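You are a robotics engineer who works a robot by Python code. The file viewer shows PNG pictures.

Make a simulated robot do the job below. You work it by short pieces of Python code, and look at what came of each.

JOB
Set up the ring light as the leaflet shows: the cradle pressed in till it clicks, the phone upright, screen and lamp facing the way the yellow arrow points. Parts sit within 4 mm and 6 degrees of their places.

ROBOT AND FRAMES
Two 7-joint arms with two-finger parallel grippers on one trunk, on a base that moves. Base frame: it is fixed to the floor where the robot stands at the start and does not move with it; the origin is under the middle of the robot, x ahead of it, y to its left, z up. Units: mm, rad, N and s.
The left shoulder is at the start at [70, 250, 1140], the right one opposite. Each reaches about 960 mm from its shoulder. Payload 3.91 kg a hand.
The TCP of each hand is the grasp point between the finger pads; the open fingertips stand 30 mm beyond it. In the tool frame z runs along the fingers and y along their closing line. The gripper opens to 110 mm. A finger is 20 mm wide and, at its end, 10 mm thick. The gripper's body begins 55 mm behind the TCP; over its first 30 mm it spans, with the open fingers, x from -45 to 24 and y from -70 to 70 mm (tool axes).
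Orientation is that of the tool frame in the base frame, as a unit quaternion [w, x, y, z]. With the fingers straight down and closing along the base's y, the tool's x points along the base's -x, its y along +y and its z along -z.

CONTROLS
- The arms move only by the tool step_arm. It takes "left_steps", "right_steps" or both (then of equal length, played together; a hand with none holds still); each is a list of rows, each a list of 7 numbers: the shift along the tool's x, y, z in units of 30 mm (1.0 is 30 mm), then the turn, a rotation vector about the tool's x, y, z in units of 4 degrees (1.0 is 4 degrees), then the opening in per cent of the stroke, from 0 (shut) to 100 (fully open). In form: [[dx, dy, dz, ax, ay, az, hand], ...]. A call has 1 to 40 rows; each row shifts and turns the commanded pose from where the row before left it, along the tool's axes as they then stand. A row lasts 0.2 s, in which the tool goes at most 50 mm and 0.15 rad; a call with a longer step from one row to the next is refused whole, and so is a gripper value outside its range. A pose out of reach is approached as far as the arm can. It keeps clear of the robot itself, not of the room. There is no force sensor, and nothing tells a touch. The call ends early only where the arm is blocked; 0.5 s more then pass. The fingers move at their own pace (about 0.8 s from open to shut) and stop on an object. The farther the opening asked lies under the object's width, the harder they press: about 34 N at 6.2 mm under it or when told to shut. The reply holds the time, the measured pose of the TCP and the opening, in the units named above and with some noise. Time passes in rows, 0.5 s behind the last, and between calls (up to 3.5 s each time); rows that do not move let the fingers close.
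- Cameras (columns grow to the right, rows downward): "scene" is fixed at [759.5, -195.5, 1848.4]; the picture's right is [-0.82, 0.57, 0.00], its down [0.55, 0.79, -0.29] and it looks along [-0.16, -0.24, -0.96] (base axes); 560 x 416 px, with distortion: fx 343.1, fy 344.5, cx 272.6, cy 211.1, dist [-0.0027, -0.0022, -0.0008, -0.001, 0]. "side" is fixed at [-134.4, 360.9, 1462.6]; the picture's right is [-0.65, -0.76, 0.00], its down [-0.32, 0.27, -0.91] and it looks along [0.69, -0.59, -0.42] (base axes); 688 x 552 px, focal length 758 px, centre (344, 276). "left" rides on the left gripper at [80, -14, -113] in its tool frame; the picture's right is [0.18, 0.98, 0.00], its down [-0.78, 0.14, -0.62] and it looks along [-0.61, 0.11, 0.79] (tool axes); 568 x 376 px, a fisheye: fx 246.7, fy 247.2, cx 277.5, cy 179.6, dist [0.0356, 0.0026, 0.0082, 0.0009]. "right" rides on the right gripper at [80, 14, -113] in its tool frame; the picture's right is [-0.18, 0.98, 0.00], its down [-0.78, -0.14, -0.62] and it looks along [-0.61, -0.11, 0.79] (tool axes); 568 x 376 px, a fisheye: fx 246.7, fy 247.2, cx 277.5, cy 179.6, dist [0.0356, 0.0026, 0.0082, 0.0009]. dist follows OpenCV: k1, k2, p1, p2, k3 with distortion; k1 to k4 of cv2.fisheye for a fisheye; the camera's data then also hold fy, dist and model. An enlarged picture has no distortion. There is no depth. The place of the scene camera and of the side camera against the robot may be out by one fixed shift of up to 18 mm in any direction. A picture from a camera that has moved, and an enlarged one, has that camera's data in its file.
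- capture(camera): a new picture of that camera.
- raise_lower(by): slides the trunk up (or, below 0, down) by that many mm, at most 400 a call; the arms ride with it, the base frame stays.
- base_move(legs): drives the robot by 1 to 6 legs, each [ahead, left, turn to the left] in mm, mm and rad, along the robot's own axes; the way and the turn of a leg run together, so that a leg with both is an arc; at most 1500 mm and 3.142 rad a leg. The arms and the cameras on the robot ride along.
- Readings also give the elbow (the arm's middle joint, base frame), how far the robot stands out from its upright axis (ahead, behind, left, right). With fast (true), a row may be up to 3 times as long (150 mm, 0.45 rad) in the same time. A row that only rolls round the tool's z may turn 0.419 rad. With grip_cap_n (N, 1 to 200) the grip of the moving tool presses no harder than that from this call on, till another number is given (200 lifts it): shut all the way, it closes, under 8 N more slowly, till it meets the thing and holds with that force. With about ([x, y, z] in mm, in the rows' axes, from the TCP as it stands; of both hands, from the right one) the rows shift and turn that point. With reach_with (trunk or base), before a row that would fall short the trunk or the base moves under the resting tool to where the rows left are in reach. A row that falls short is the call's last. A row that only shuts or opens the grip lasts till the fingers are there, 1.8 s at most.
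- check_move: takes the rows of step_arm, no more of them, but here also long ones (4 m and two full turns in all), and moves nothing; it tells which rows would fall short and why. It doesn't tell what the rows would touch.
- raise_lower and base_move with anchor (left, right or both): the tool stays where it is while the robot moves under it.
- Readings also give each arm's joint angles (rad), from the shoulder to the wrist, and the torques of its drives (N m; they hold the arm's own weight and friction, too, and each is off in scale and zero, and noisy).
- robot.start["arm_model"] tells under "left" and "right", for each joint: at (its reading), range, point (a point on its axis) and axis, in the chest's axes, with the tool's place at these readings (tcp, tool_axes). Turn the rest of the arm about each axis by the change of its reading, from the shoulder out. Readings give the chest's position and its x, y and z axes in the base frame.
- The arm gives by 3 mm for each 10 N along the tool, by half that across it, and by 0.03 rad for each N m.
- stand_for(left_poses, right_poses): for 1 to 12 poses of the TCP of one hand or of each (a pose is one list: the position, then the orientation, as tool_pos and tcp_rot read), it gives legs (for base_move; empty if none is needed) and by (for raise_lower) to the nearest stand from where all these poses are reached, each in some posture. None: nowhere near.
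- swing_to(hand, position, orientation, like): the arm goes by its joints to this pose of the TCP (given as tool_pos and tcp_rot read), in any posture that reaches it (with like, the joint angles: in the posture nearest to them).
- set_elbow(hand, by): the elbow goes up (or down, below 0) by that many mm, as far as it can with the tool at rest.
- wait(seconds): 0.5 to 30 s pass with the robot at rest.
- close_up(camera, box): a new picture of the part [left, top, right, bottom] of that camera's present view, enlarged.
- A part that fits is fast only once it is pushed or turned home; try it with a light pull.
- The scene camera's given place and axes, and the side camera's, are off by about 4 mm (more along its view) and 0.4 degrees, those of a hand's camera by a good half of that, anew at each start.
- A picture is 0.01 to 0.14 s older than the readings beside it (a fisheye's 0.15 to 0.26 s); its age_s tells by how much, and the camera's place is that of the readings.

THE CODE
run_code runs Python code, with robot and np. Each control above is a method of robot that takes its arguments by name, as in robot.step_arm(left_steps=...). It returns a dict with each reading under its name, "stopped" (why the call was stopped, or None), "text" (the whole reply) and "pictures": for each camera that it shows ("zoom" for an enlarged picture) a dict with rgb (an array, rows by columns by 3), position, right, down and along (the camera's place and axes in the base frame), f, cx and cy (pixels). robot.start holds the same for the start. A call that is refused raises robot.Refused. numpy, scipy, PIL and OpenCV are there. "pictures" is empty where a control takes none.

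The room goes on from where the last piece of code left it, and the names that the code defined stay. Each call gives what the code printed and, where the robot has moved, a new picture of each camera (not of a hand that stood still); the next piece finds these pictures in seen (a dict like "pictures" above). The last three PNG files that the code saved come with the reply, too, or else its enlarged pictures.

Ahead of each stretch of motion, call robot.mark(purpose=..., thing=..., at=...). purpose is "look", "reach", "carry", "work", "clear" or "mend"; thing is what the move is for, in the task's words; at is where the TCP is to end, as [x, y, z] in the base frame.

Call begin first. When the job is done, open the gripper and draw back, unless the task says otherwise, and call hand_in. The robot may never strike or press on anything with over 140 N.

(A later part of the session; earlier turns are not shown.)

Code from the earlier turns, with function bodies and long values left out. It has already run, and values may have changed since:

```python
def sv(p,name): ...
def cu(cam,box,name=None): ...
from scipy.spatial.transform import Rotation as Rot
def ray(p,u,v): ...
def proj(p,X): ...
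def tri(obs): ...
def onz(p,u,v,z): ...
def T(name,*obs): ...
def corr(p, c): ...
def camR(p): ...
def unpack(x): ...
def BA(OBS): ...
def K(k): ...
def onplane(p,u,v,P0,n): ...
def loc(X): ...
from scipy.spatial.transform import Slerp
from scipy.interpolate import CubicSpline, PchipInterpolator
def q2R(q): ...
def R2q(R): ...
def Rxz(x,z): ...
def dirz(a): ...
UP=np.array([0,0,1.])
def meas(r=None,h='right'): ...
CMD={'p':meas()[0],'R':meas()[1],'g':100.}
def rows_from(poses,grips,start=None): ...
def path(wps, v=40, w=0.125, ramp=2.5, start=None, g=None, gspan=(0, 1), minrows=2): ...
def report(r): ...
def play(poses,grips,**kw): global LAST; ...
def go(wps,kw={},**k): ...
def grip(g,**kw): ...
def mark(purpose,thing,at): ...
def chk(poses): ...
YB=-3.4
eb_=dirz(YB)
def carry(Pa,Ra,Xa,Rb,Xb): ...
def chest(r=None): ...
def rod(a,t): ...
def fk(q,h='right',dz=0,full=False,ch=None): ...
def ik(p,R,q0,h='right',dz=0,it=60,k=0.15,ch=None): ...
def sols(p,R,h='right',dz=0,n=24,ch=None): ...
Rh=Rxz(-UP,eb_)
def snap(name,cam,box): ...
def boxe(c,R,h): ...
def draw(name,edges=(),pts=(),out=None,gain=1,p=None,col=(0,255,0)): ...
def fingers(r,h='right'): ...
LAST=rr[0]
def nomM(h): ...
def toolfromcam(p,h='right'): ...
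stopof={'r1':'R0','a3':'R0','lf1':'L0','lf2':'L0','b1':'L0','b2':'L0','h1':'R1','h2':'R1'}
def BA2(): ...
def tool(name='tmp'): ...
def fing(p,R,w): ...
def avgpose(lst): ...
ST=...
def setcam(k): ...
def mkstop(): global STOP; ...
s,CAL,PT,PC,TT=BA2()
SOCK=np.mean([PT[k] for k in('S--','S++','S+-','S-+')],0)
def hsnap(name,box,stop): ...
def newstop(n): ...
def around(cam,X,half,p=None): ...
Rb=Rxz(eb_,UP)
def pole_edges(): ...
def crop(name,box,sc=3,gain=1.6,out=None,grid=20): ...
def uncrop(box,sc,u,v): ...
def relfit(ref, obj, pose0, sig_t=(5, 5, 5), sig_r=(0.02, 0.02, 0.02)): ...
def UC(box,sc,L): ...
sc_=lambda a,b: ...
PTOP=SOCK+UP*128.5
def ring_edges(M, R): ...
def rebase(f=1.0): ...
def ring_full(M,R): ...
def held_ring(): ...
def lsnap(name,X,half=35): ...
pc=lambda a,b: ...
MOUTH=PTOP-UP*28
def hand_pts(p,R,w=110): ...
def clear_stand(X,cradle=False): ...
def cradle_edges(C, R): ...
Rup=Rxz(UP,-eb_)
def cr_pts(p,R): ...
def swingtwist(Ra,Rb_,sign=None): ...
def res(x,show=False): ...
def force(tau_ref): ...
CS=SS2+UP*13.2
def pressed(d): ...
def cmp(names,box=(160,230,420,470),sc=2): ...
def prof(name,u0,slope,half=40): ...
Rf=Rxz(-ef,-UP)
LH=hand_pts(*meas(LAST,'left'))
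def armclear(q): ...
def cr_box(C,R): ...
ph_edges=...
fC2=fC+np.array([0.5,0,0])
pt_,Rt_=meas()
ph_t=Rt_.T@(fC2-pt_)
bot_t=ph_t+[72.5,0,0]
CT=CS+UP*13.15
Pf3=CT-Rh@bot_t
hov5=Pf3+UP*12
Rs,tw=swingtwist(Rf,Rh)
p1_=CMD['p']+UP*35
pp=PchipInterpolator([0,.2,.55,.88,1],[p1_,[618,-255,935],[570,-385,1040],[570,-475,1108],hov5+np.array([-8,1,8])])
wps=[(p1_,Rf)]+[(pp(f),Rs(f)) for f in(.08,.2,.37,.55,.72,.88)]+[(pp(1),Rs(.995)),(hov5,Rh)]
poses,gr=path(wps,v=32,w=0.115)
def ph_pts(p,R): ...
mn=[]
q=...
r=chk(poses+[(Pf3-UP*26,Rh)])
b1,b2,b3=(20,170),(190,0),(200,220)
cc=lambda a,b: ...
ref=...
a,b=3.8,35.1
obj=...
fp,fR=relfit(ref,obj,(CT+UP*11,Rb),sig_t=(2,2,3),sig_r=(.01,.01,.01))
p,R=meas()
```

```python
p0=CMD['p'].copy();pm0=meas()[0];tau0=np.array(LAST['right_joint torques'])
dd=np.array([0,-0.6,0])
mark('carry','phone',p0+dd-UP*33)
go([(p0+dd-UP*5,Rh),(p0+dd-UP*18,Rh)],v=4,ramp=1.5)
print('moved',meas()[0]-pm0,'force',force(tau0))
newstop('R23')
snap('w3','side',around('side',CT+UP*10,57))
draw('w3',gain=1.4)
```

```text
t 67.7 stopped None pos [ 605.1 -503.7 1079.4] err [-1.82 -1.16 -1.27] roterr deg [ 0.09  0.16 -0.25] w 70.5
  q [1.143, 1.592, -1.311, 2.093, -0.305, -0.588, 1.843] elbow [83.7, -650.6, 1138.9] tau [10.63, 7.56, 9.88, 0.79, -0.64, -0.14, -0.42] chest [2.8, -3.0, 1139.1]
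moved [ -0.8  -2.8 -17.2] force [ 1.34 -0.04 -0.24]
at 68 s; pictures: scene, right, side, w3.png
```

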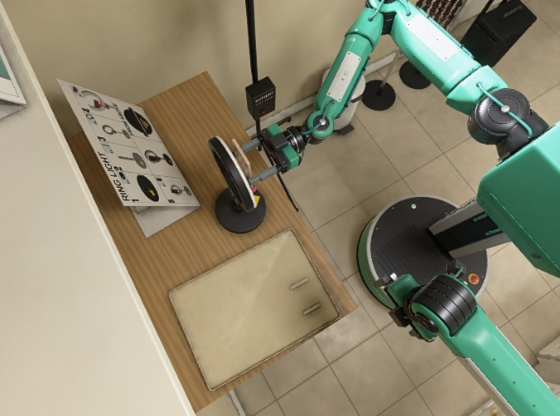

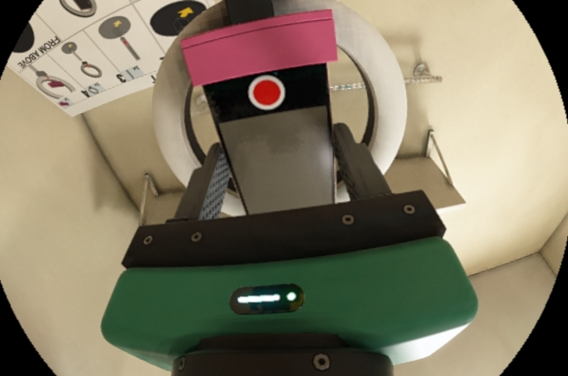

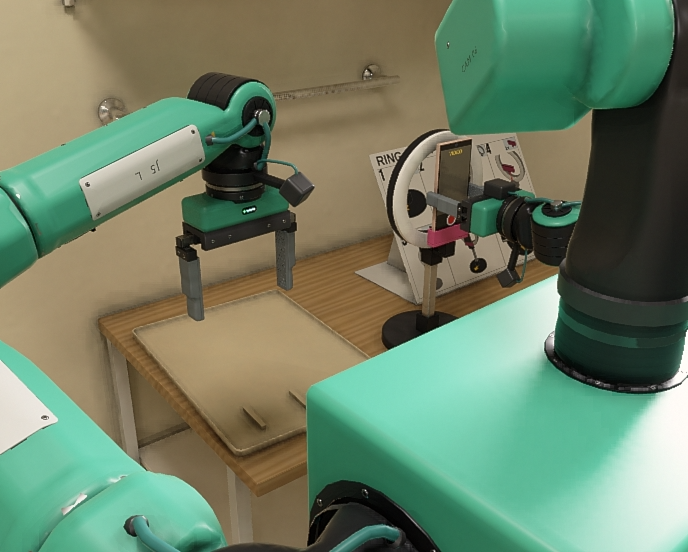

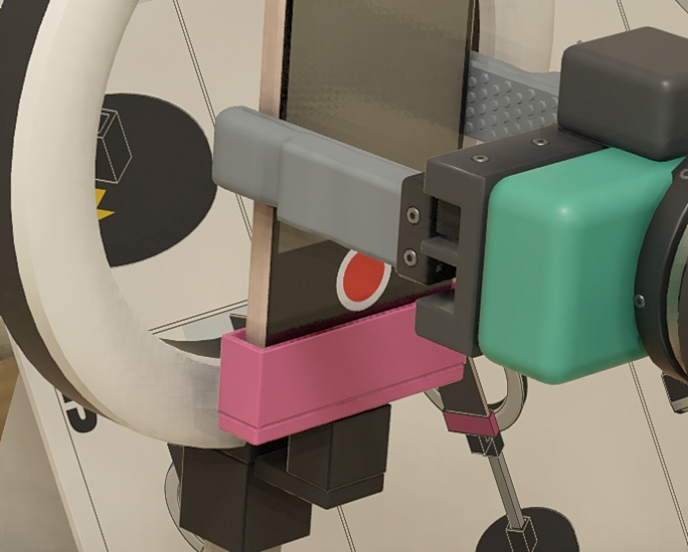

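```python
p1_=CMD['p'].copy();d2=np.array([0.7,1.5,0])
tg=p1_+d2-UP*20.5
mark('carry','phone',tg)
go([(p1_+d2-UP*6,Rh),(tg,Rh)],v=4,ramp=1.5)
print('moved',meas()[0]-pm0,'force',force(tau0))
newstop('R24')
snap('w4','side',around('side',CT+UP*40,70));hsnap('w5',[160,0,370,150],'R24')
PS=CS+UP*(-13.15+4+72.5)
draw('w4',cr_box(CS,Rb)+boxe(PS,Rb,[4,35,72.5]),gain=1.4);draw('w5',gain=1.4)
```

```text
t 69.4 stopped None pos [ 605.  -502.4 1065.3] err [-2.62 -1.36  5.13] roterr deg [-0.02 -0.57 -0.33] w 70.5
  q [1.114, 1.576, -1.33, 2.08, -0.405, -0.607, 1.923] elbow [87.8, -652.9, 1136.6] tau [4.7, 6.46, 3.64, 0.04, 0.48, 0.51, -0.42] chest [2.3, -1.5, 1139.2]
moved [ -0.9  -1.5 -31.3] force [ 0.6   0.53 10.7 ]
at 69 s; pictures: scene, right, side, w4.png, w5.png
```

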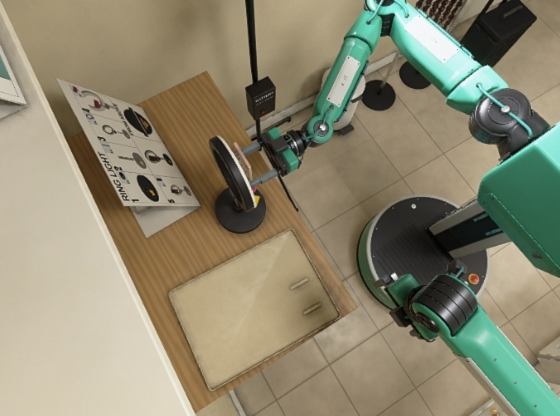

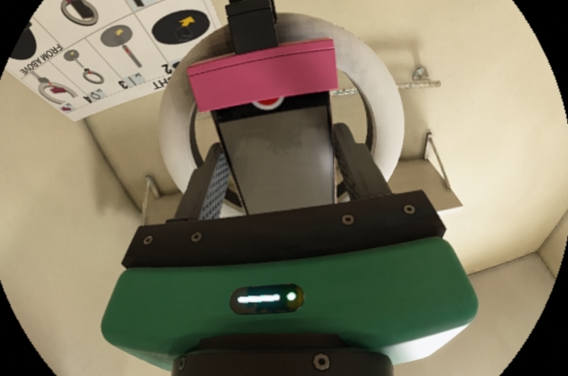

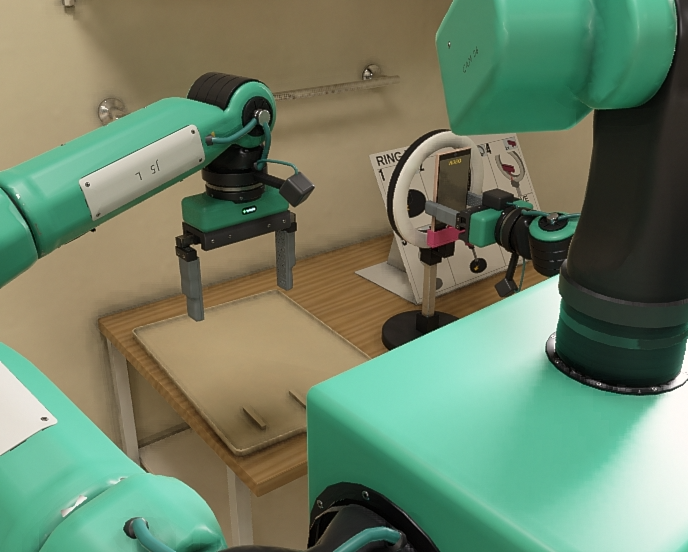

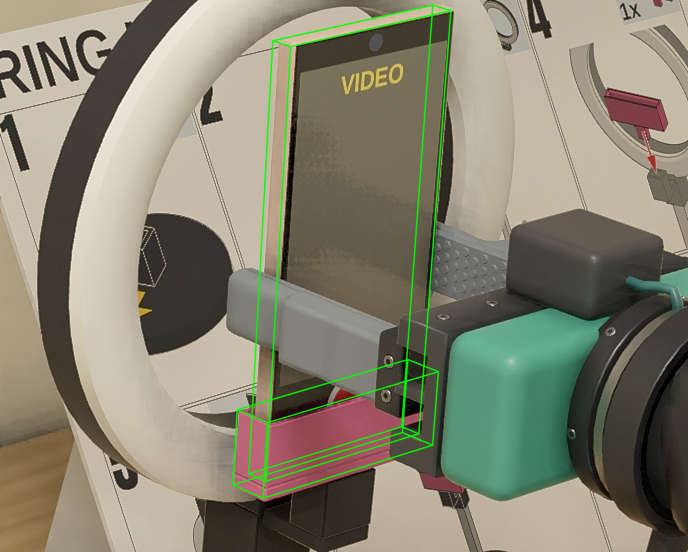

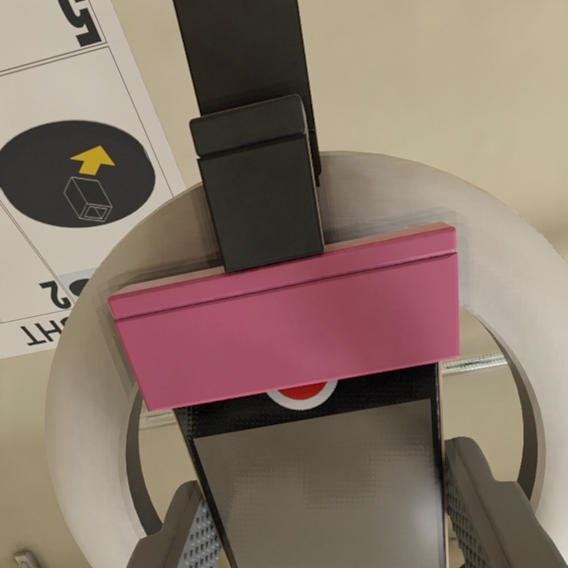

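```python
st=(CMD['p']+UP*4.5+np.array([0.6,0.4,0]),Rh)
back=st[0]-Rh[:,2]*110
pa,ga=path([(back,Rh)],start=st,v=30,ramp=2)
r=chk([st]+pa)
mark('clear','phone',back)
play([st,st]+pa,[0,100]+[100]*len(pa))
newstop('R25')
snap('x1','side',around('side',CT+UP*30,80));snap('x2','scene',around('scene',CT+UP*30,70));snap('x3','side',around('side',SOCK+UP*85,85))
E=cr_box(CS,Rb)+boxe(PS,Rb,[4,35,72.5])+boxe(PTOP-UP*80,Rb,[7.5,7.5,80])+boxe(SOCK-UP*16,Rb,[14,14,16])+ring_full(MOUTH,Rup)
for n in('x1','x2','x3'): draw(n,E,[PT['tip'],PT['barbA'],PT['barbB']],gain=1.3)
```

```text
every row is in reach
t 71.5 stopped None pos [ 497.  -496.3 1062.6] err [-1.42 -2.18 -2.07] roterr deg [ 0.24 -0.01 -0.25] w 110.1
  q [1.154, 1.845, -1.482, 2.339, -0.569, -0.651, 2.093] elbow [-14.6, -638.7, 1177.2] tau [4.78, 6.95, 7.31, 0.74, -0.62, -0.26, -0.33] chest [2.1, -1.1, 1139.3]
at 72 s; pictures: scene, right, side, x1.png, x2.png, x3.png
```

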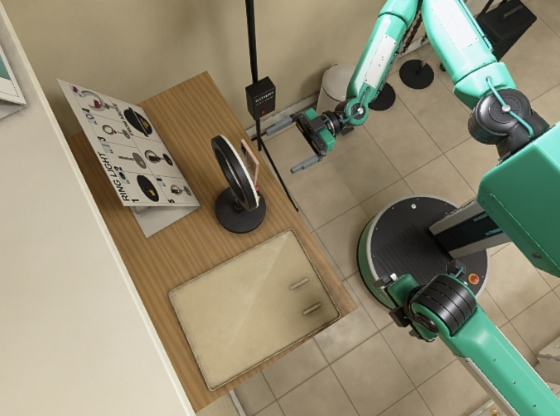

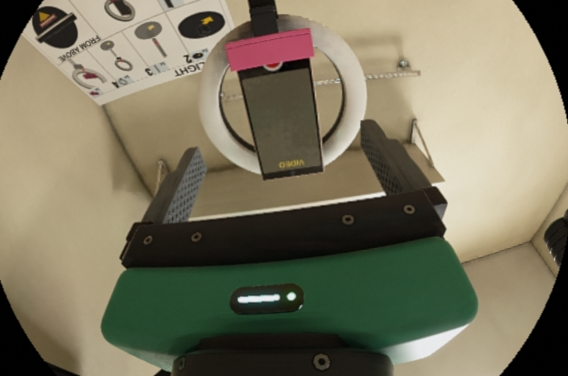

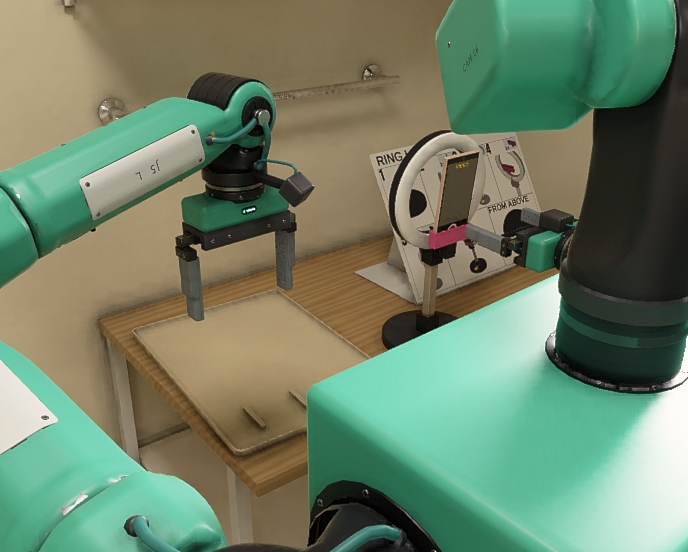

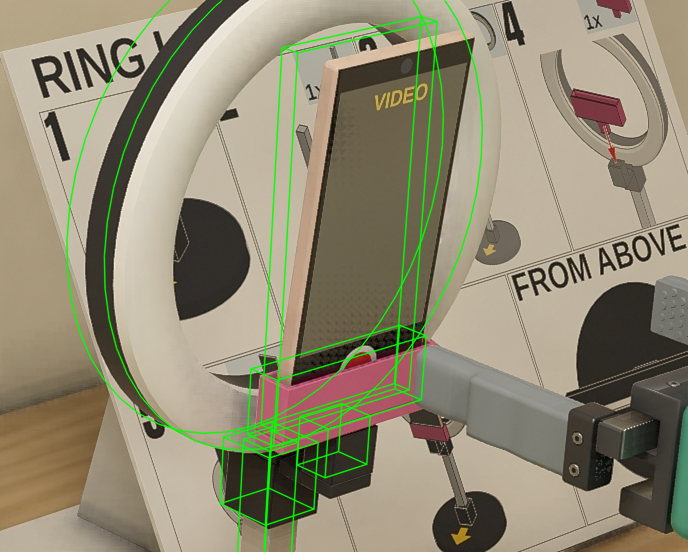

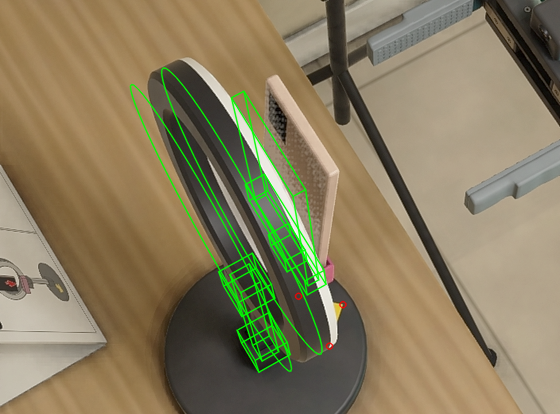

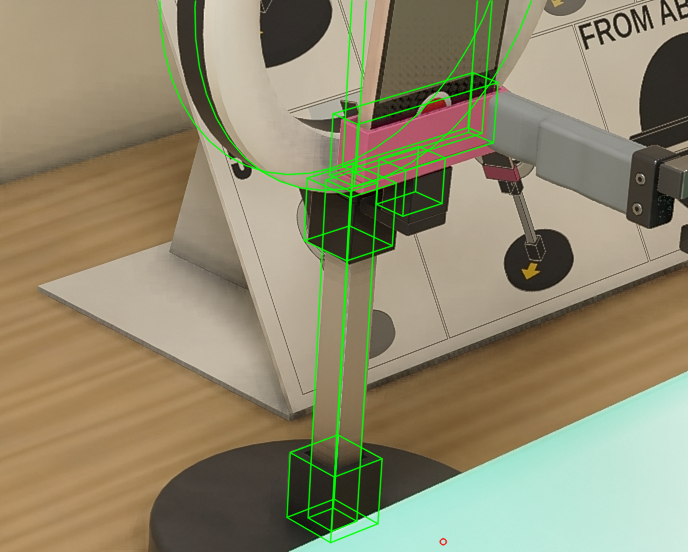

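```python
robot.wait(seconds=2)
snap('y1','side',[415,140,500,240]);snap('y2','side',[405,215,490,283]);snap('y3','scene',[205,128,275,212])
for n in('y1','y2','y3'): draw(n,gain=1.5)
```

```text
at 74 s; pictures: scene, side, y1.png, y2.png, y3.png
```

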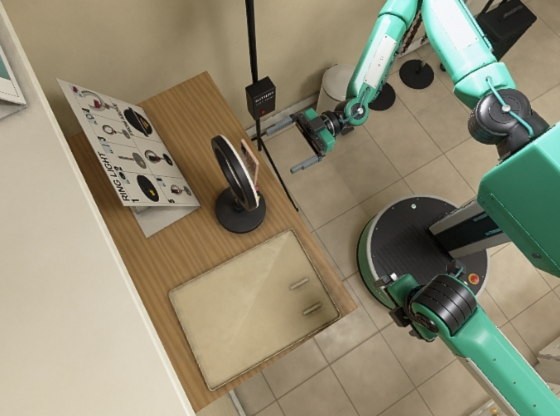

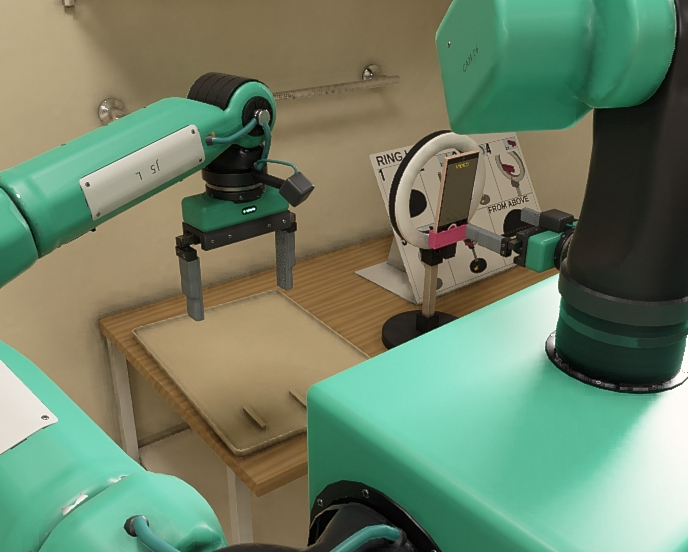

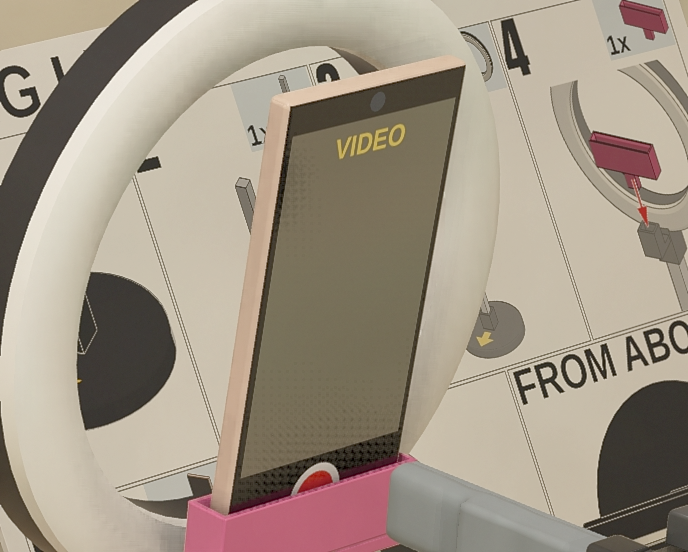

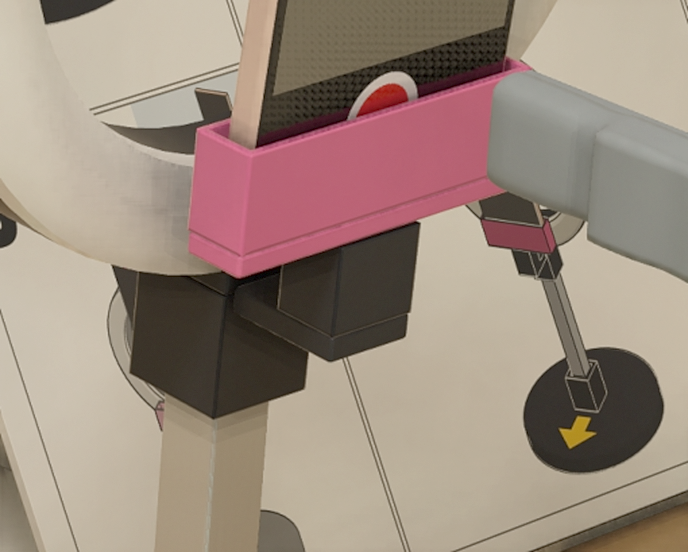

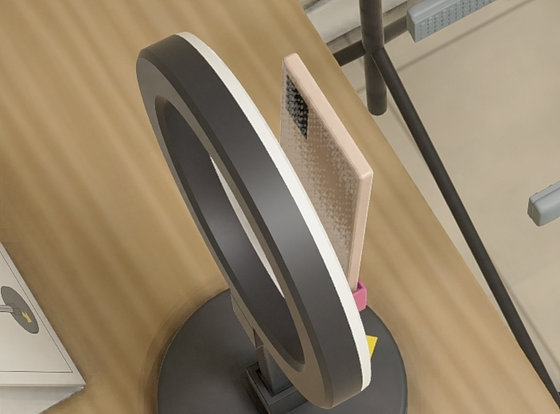

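```python
a,b=3.8,35.1
obj={'y1':[((a,b,145),271,97),((-a,b,145),287,106),((-a,-b,145),466,63),((a,-b,145),450,54),((-4,31.6,135.4),293,136),((-4,-31.6,135.4),453,97),((-4,31.6,31),241,478),((-4,-31.6,31),400,430)],
     'y3':[((a,-b,145),283,59),((-a,-b,145),297,52),((-a,b,145),374,172),((a,b,145),361,180)]}
P0=CS+UP*(-13.15+4.5)
fp,fR=relfit({},obj,(P0,Rb),sig_t=(5,2,5),sig_r=(.2,.05,.05))
print('phone bottom',(fp-P0)@Rb,'tilt',np.degrees(Rot.from_matrix(Rb.T@fR).as_rotvec()))
cz=CS[2]-MOUTH[2]
obj={'y2':[((-34+7.1,38.8,cz+13.15),197,127),((-34-7.1,38.8,cz+13.15),251,152),((-34+7.1,38.8,cz-13.15),188,251),((-34-7.1,38.8,cz-13.15),240,278),((-34+7.1,-38.8,cz+13.15),511,57),((13,13,0),130,372),((-13,13,0),215,418),((-13,-13,0),305,388)],
     'y3':[((-34-7.1,38.8,cz+13.15),366,287)]}
rp,rR=relfit({},obj,(MOUTH,Rb),sig_t=(3,2,3),sig_r=(.05,.1,.05))
print('ring mouth',(rp-MOUTH)@Rb,'tilt',np.degrees(Rot.from_matrix(Rb.T@rR).as_rotvec()))
print('phone vs cradle',np.degrees(Rot.from_matrix(rR.T@fR).as_rotvec()),rR.T@(fp-rp)-[-34,0,cz-13.15+4.5])
snap('y4','side',[380,120,500,285]);snap('y5','side',[395,245,480,335])
Rr_=rR@Rb.T@Rup
for n in('y3','y4'): draw(n,ring_full(rp,Rr_)+boxe(fp+fR@[0,0,72.5],fR,[4,35,72.5]),gain=1.3,out=n+'o.png')
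draw('y5',boxe(PTOP-UP*80,Rb,[7.5,7.5,80]),gain=1.3)
```

```text
d [-4.53  0.68  0.35] rot deg [-0.74 -6.79  0.36] res [-1.6 -0.9  1.7 -0.4  3.  -0.9 -0.5 -0.9  0.5  0.6  2.3 -0.4  1.   0.5 -1.8  0.6 -0.9  1.5 -0.4  1.7  0.7  2.8 -0.9  2. ]
phone bottom [-4.57  0.41  0.35] tilt [-0.33 -6.82  0.36]
d [-4.49  1.17  0.84] rot deg [ 1.43 -4.2  -3.1 ] res [  8.   -0.1   0.7   2.    0.9  -2.5  -5.   -1.6 -11.3   3.5   3.9  -5.5  -1.3  -0.9   5.    4.3   1.5   3. ]
ring mouth [-4.55  0.9   0.84] tilt [ 1.67 -4.11 -3.1 ]
phone vs cradle [-1.81 -2.71  3.56] [ 3.58 -0.56  1.85]
at 74 s; pictures: y3o.png, y4o.png, y5.png
```

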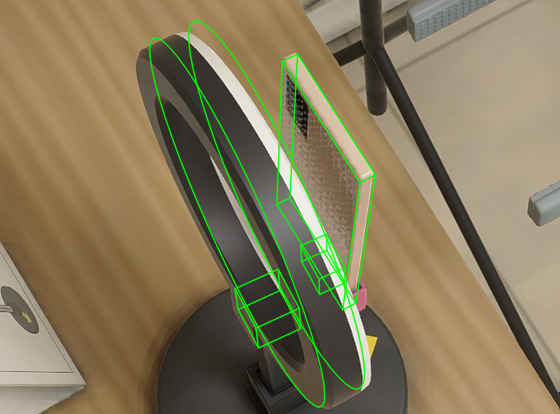

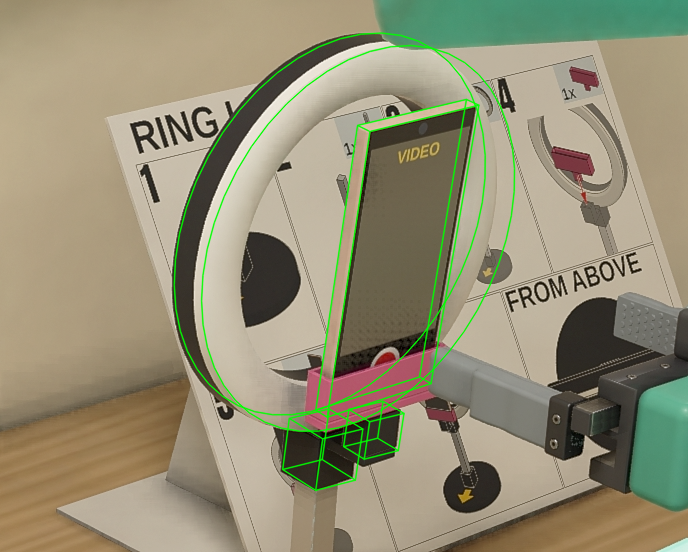

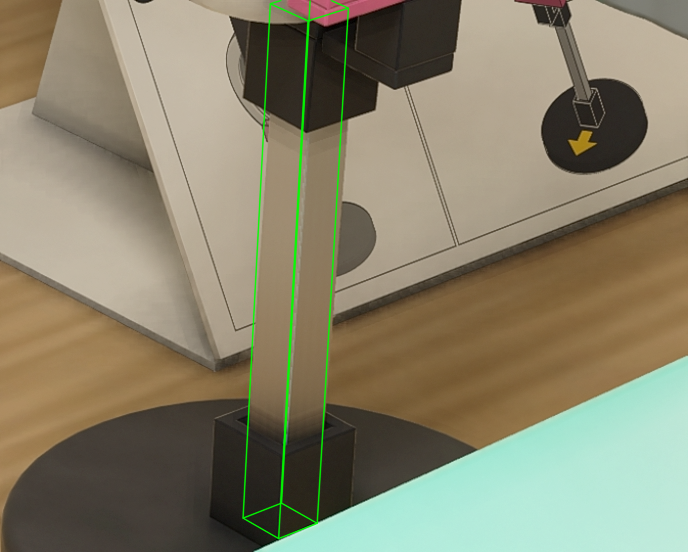

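```python
obj={'y2':[((-34+7.1,38.8,cz+13.15),197,127),((-34-7.1,38.8,cz+13.15),251,152),((-34+7.1,38.8,cz-13.15),188,251),((-34-7.1,38.8,cz-13.15),240,278),((13,13,0),130,372),((-13,13,0),215,418),((-13,-13,0),305,388)],
     'y3':[((-34-7.1,38.8,cz+13.15),366,287)]}
rp,rR=relfit({},obj,(MOUTH,Rb),sig_t=(3,1,1),sig_r=(.003,.1,.003))
print('ring mouth',(rp-MOUTH)@Rb,'tilt',np.degrees(Rot.from_matrix(Rb.T@rR).as_rotvec()))
def posed(t,dx): return MOUTH+Rb@[dx,0,0],Rb@rod([0,1,0],np.radians(-t))
for t,dx in[(3.0,-1.3)]:
    m_,R_=posed(t,dx)
    E=ring_full(m_,R_@Rb.T@Rup)+cr_box(m_+R_@[-34,0,cz],R_)
    for n in('y3','y4','y2'): draw(n,E,gain=1.3,out=n+'o.png')
    print('phone vs cradle',np.degrees(Rot.from_matrix(R_.T@fR).as_rotvec()),R_.T@(fp-m_)-[-34,0,cz-13.15+4.5])
```

```text
d [-3.39  1.17  0.35] rot deg [ 0.1  -2.45  0.17] res [ 2.9  1.5 -1.1  0.8  0.8 -0.3 -1.8 -2.1 -0.7  0.2 -0.1 -0.1  1.5 -0.3 -0.8  3.3]
ring mouth [-3.46  0.97  0.35] tilt [ 0.25 -2.44  0.17]
phone vs cradle [-0.32 -3.82  0.36] [-0.73  0.5   2.25]
at 74 s; pictures: y3o.png, y4o.png, y2o.png
```

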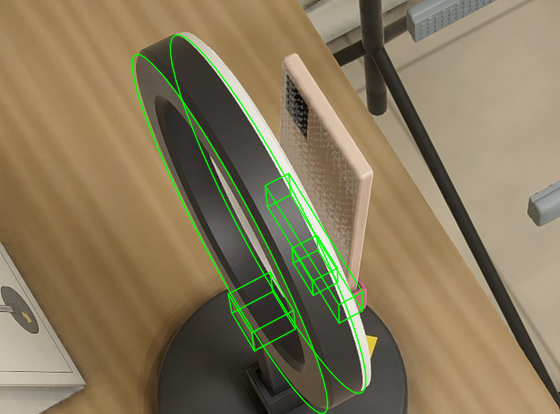

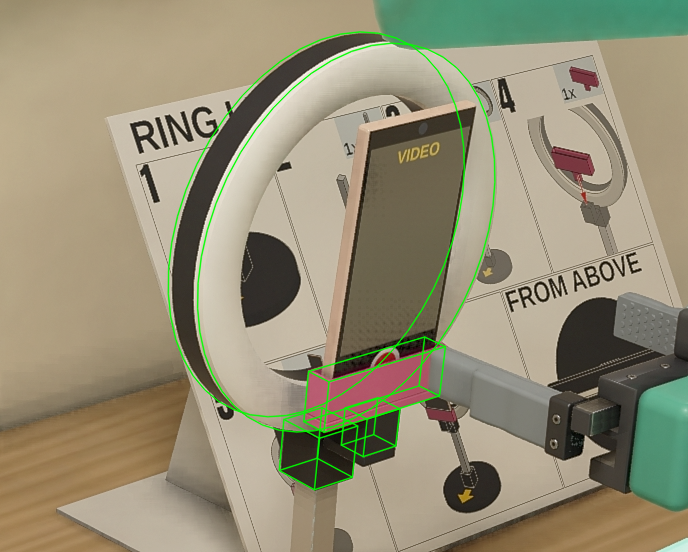

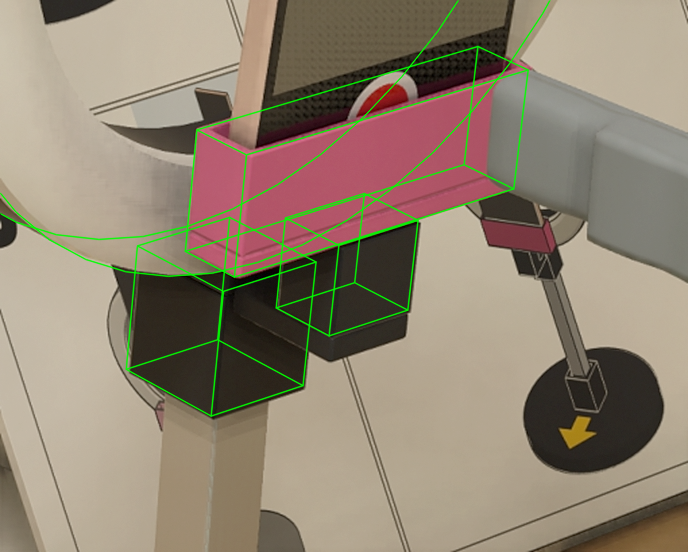

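```python
def intool(name,u,v,zt):
    h,p,R,w=ST[stopof[name]];X=onplane(K(name),u,v,p+R[:,2]*zt,R[:,2]);return R.T@(X-p)
for uv in[(287,437),(987,298)]: print('phone bottom',intool('v4',*uncrop((20,170),2,*uv),15.9))
for uv in[(186,334),(1022,152)]: print('cradle top (hover)',intool('v4',*uncrop((20,170),2,*uv),12.6))
print('red',intool('v1',300,417,15.7),'red top',intool('v1',303,472,15.7),intool('w5',304,409,15.7))
for n,uv in dict(top1=(147,411),top2=(459,356),g1=(114,321),g2=(457,253),b1=(107,298),b2=(456,226)).items(): print(n,intool('w5',*uv,12.6))
hsnap('z1',[215,10,330,90],'R25');draw('z1',gain=1.5)
crop('t1',(80,150,450,360),3,gain=1.5)
```

```text
phone bottom [ 60.42 -33.64  15.9 ]
phone bottom [60.18 35.2  15.9 ]
cradle top (hover) [ 70.98 -38.18  12.6 ]
cradle top (hover) [71.17 38.1  12.6 ]
red [42.24  0.57 15.7 ] red top [31.99 -0.99 15.7 ] [31.95 -0.25 15.7 ]
top1 [ 39.7  -39.09  12.6 ]
top2 [39.3  38.82 12.6 ]
g1 [ 61.16 -38.41  12.6 ]
g2 [60.86 38.84 12.6 ]
b1 [ 65.93 -37.94  12.6 ]
b2 [65.79 38.75 12.6 ]
at 74 s; pictures: z1.png, t1c.png
```

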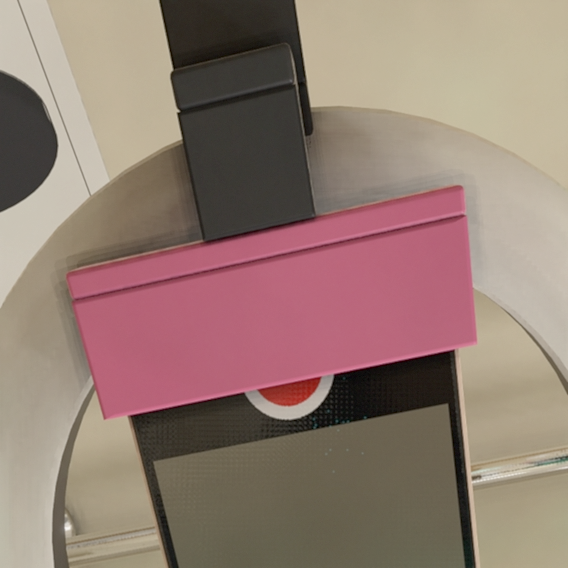

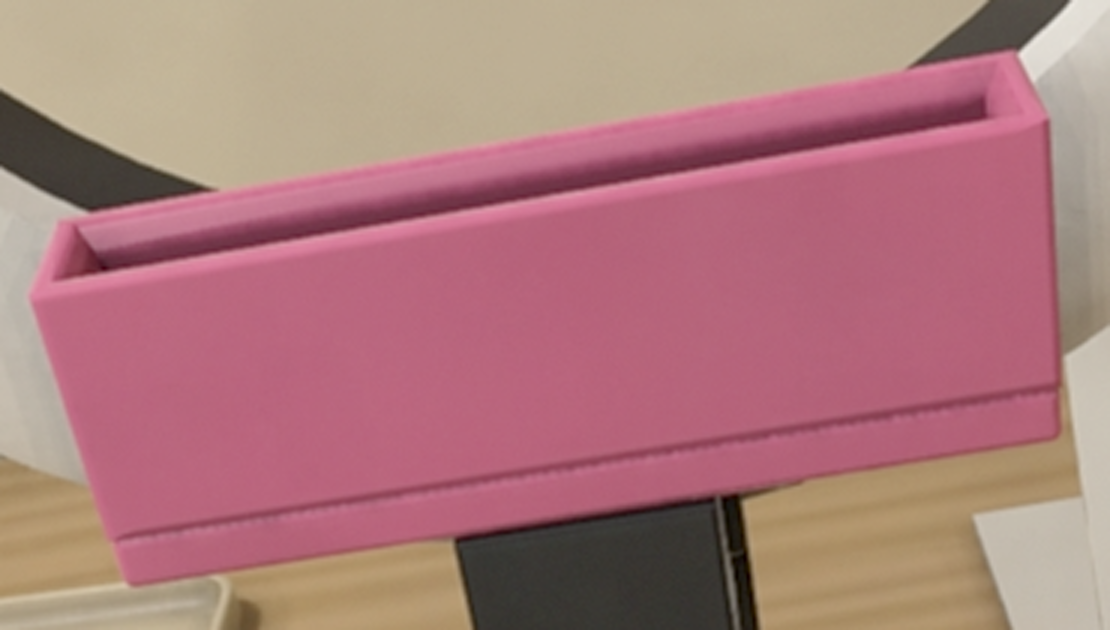

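```python
ey=dirz(YB+90)
Rg=rod(ey,np.radians(-4.7))@Rh
gpt=fp+fR@[0,0,60.3]
Pg=gpt-Rg[:,2]*19.7-np.array([1.0,-0.4,0.9])
rebase(0.8)
print(Pg)
mark('mend','phone',Pg)
pa,ga=path([(Pg-Rg[:,2]*35,Rg),(Pg,Rg)],v=25,ramp=2.5,g=80,gspan=(0,0.7))
play(pa,ga)
newstop('R26')
hsnap('g1',[160,10,390,215],'R26')
draw('g1',boxe(fp+fR@[0,0,72.5],fR,[4,35,72.5])+fing(*meas(),LAST['right_width']),gain=1.4)
p,R=meas();print('phone in tool',R.T@(gpt-p))
```

```text
[ 594.36 -500.12 1062.58]
t 75.2 stopped None pos [ 595.2 -502.1 1062.9] err [ 0.84 -1.98  0.32] roterr deg [ 0.23  0.24 -0.08] w 88.0
  q [1.173, 1.592, -1.438, 2.1, -0.588, -0.66, 2.079] elbow [82.3, -649.9, 1138.7] tau [10.03, 7.41, 8.73, 1.28, -0.51, -0.21, -0.43] chest [3.3, -2.3, 1140.0]
phone in tool [-0.66  1.62 19.81]
at 75 s; pictures: scene, right, side, g1.png
```

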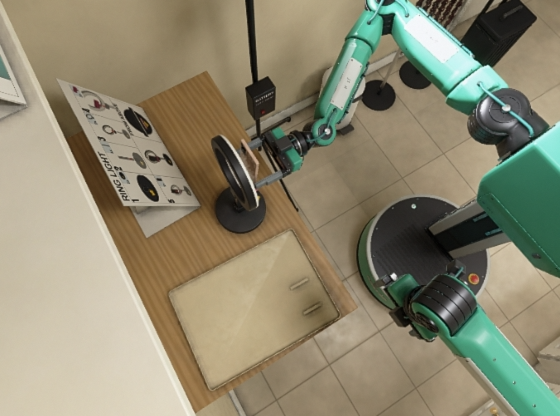

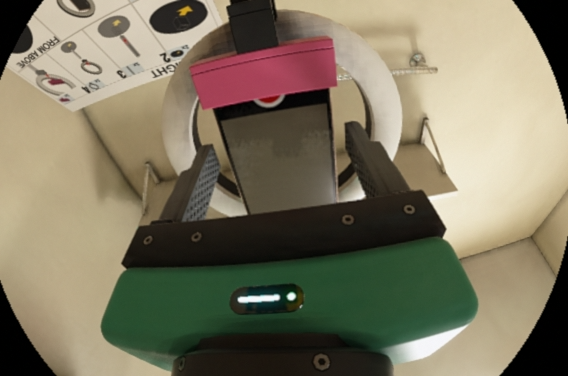

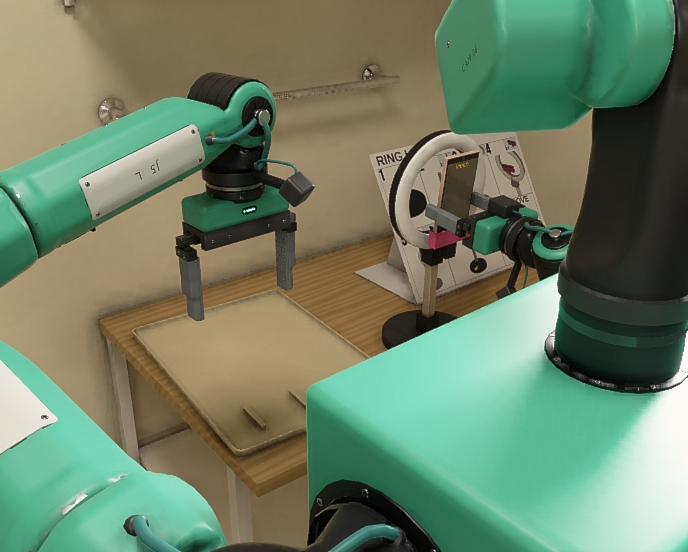

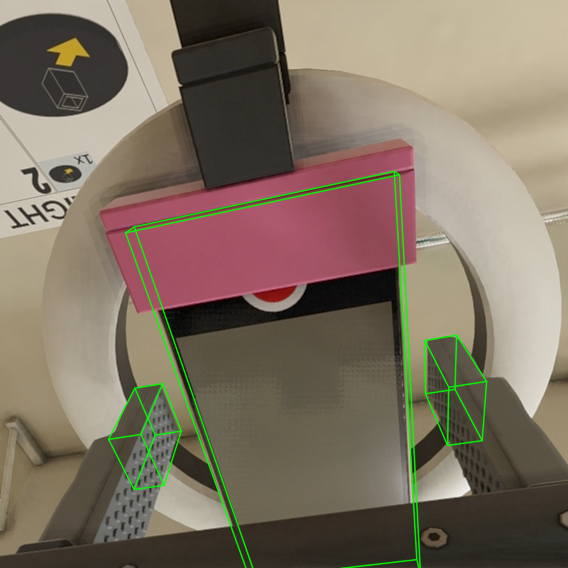

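```python
pc_=CMD['p']+ey*1.3
mark('mend','phone',pc_)
play([(pc_,Rg),(pc_,Rg)],[72,0])
p,R=meas();b_t=R.T@(fp-np.array([1.0,-0.4,0.9])-p);print('foot in tool',b_t)
snap('g2','side',[405,215,490,283])
foot0=CMD['p']+Rg@b_t
foot1=foot0-eb_*1.8+UP*2.2
Rt=rod(ey,np.radians(4.7))@Rg
Rs=Slerp([0,1],Rot.from_matrix(np.array([Rg,Rt])))
poses=[]
for f,l in[(0.05,.4),(.2,.85),(.45,1),(.7,1),(.9,1),(1,1)]:
    R_=Rs(f).as_matrix();poses.append((foot0-eb_*1.8*f+UP*2.2*l-R_@b_t,R_))
mark('mend','phone',poses[-1][0])
tau0=np.array(LAST['right_joint torques'])
play(poses,[0]*6)
p,R=meas();print('foot moved',(p+R@b_t-(fp-np.array([1.0,-0.4,0.9])))@Rb,'force',force(tau0))
newstop('R27')
snap('g3','side',[405,215,490,283]);snap('g4','scene',[205,128,275,212]);snap('g5','side',[380,120,500,285])
m_,R_=posed(2.7,-2.2)
E=ring_full(m_,R_@Rb.T@Rup)
for n in('g4','g5'): draw(n,E,gain=1.3)
cmp(['y2','g2','g3'],box=(110,60,330,440),sc=2)
```

```text
t 76.2 stopped None pos [ 594.6 -500.1 1063. ] err [ 0.17 -1.28  0.42] roterr deg [ 0.08  0.24 -0.25] w 70.3
  q [1.171, 1.59, -1.436, 2.107, -0.581, -0.668, 2.066] elbow [79.1, -649.5, 1137.4] tau [9.26, 7.0, 7.91, 1.78, -0.45, -0.02, -0.28] chest [3.1, -2.3, 1140.0]
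foot in tool [60.56 -0.31 21.92]
t 77.8 stopped None pos [ 598.5 -498.  1068. ] err [0.98 1.01 1.22] roterr deg [-0.08  0.16 -0.08] w 70.3
  q [1.194, 1.595, -1.398, 2.115, -0.361, -0.614, 1.885] elbow [79.6, -651.4, 1138.7] tau [10.11, 7.27, 9.38, 0.78, -0.82, -0.06, -0.39] chest [3.6, -2.4, 1140.0]
foot moved [-1.04  2.26  3.05] force [-2.46  1.14 -1.82]
at 78 s; pictures: scene, right, side, g4.png, g5.png, cmp.png
```

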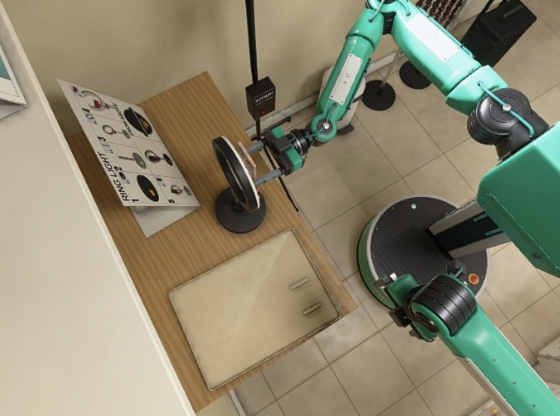

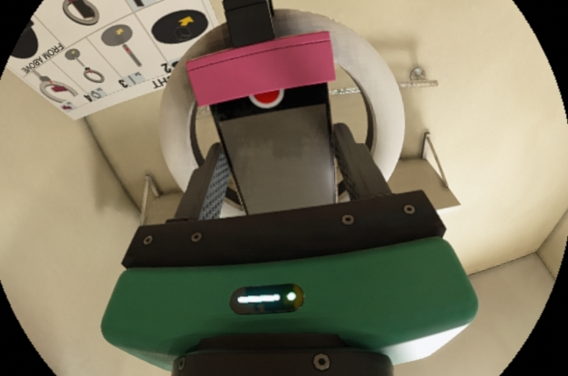

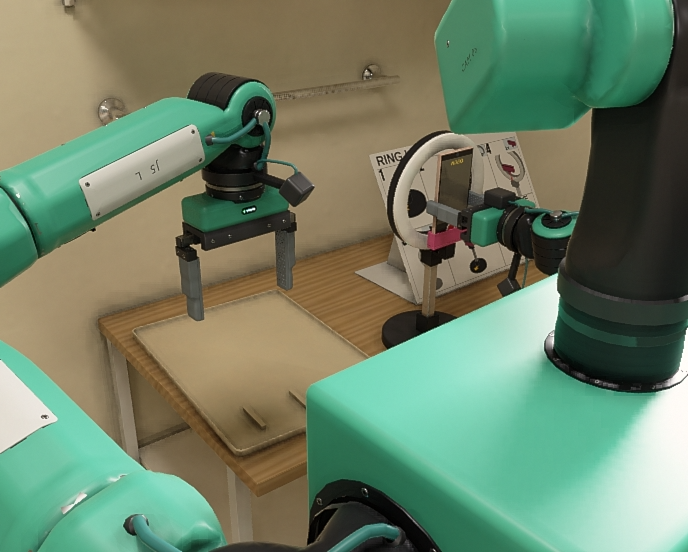

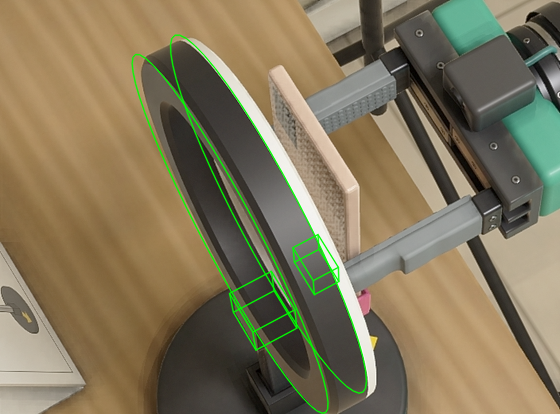

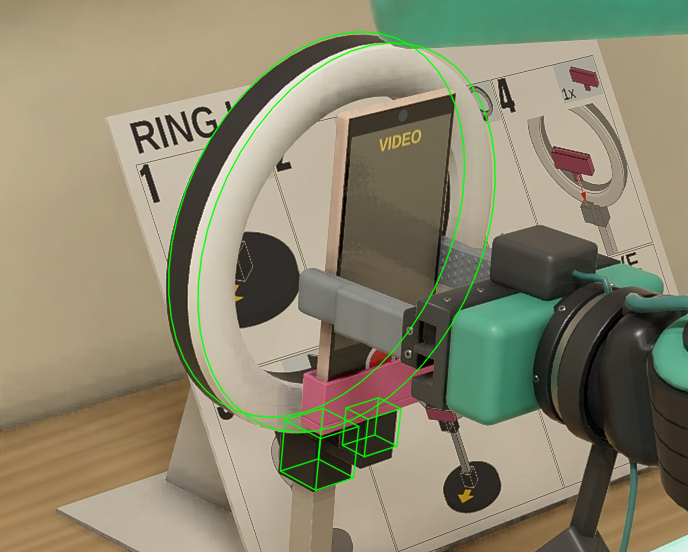

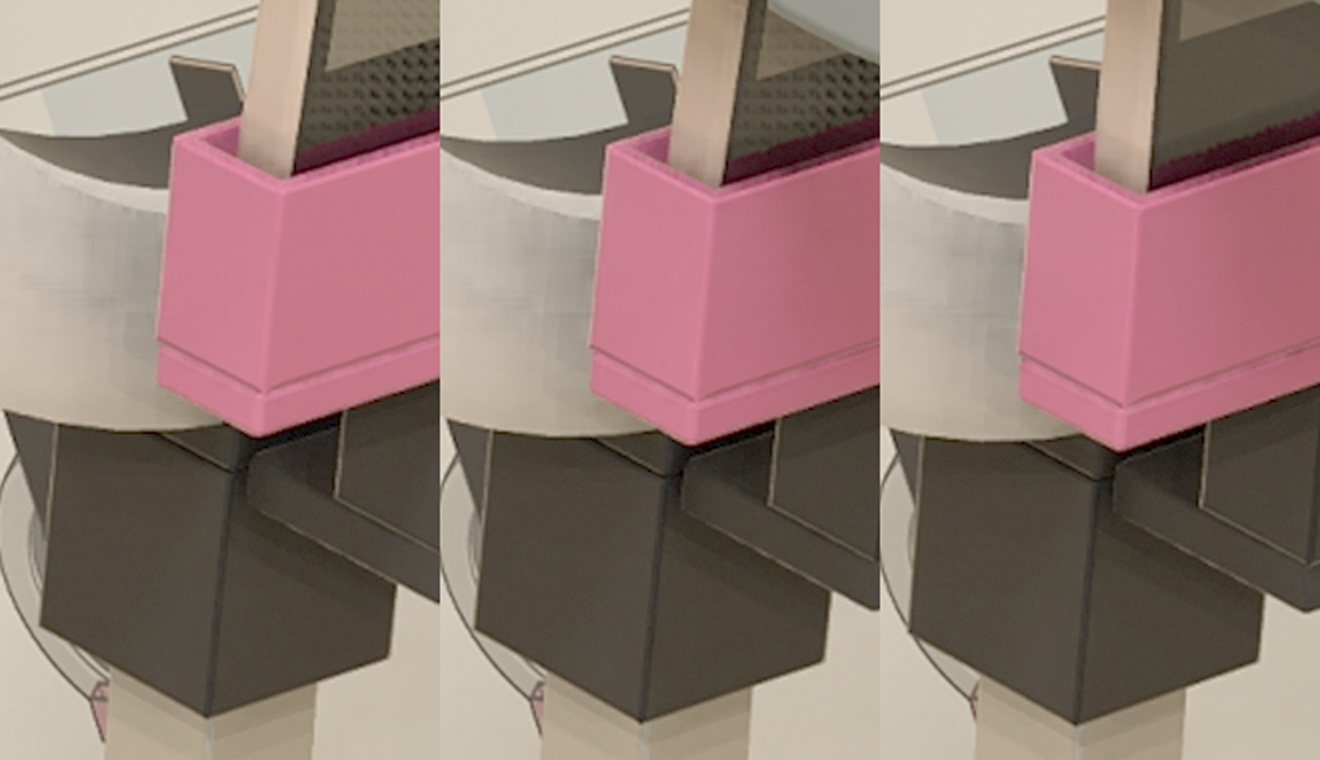

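```python
tg=CMD['p']-UP*4.5-ey*1.2-eb_*0.3
mark('mend','phone',tg)
go([(tg,Rt)],v=2,ramp=1)
p,R=meas();print('foot moved',(p+R@b_t-(fp-np.array([1.0,-0.4,0.9])))@Rb,'force',force(tau0))
newstop('R28')
snap('g6','side',[405,215,490,283]);snap('g7','scene',[205,128,275,212])
draw('g7',E,gain=1.3)
cmp(['y2','g3','g6'],box=(110,60,330,440),sc=2)
```

```text
t 79.0 stopped None pos [ 598.1 -499.7 1065.1] err [0.95 0.49 2.82] roterr deg [-0.17 -0.16 -0.16] w 70.3
  q [1.185, 1.595, -1.405, 2.11, -0.396, -0.618, 1.915] elbow [79.4, -650.6, 1137.1] tau [7.6, 7.15, 6.85, 1.07, -0.25, 0.06, -0.35] chest [3.0, -2.0, 1140.1]
foot moved [-0.99  0.43  0.28] force [-0.61  0.96  2.53]
at 79 s; pictures: scene, right, side, g7.png, cmp.png
```

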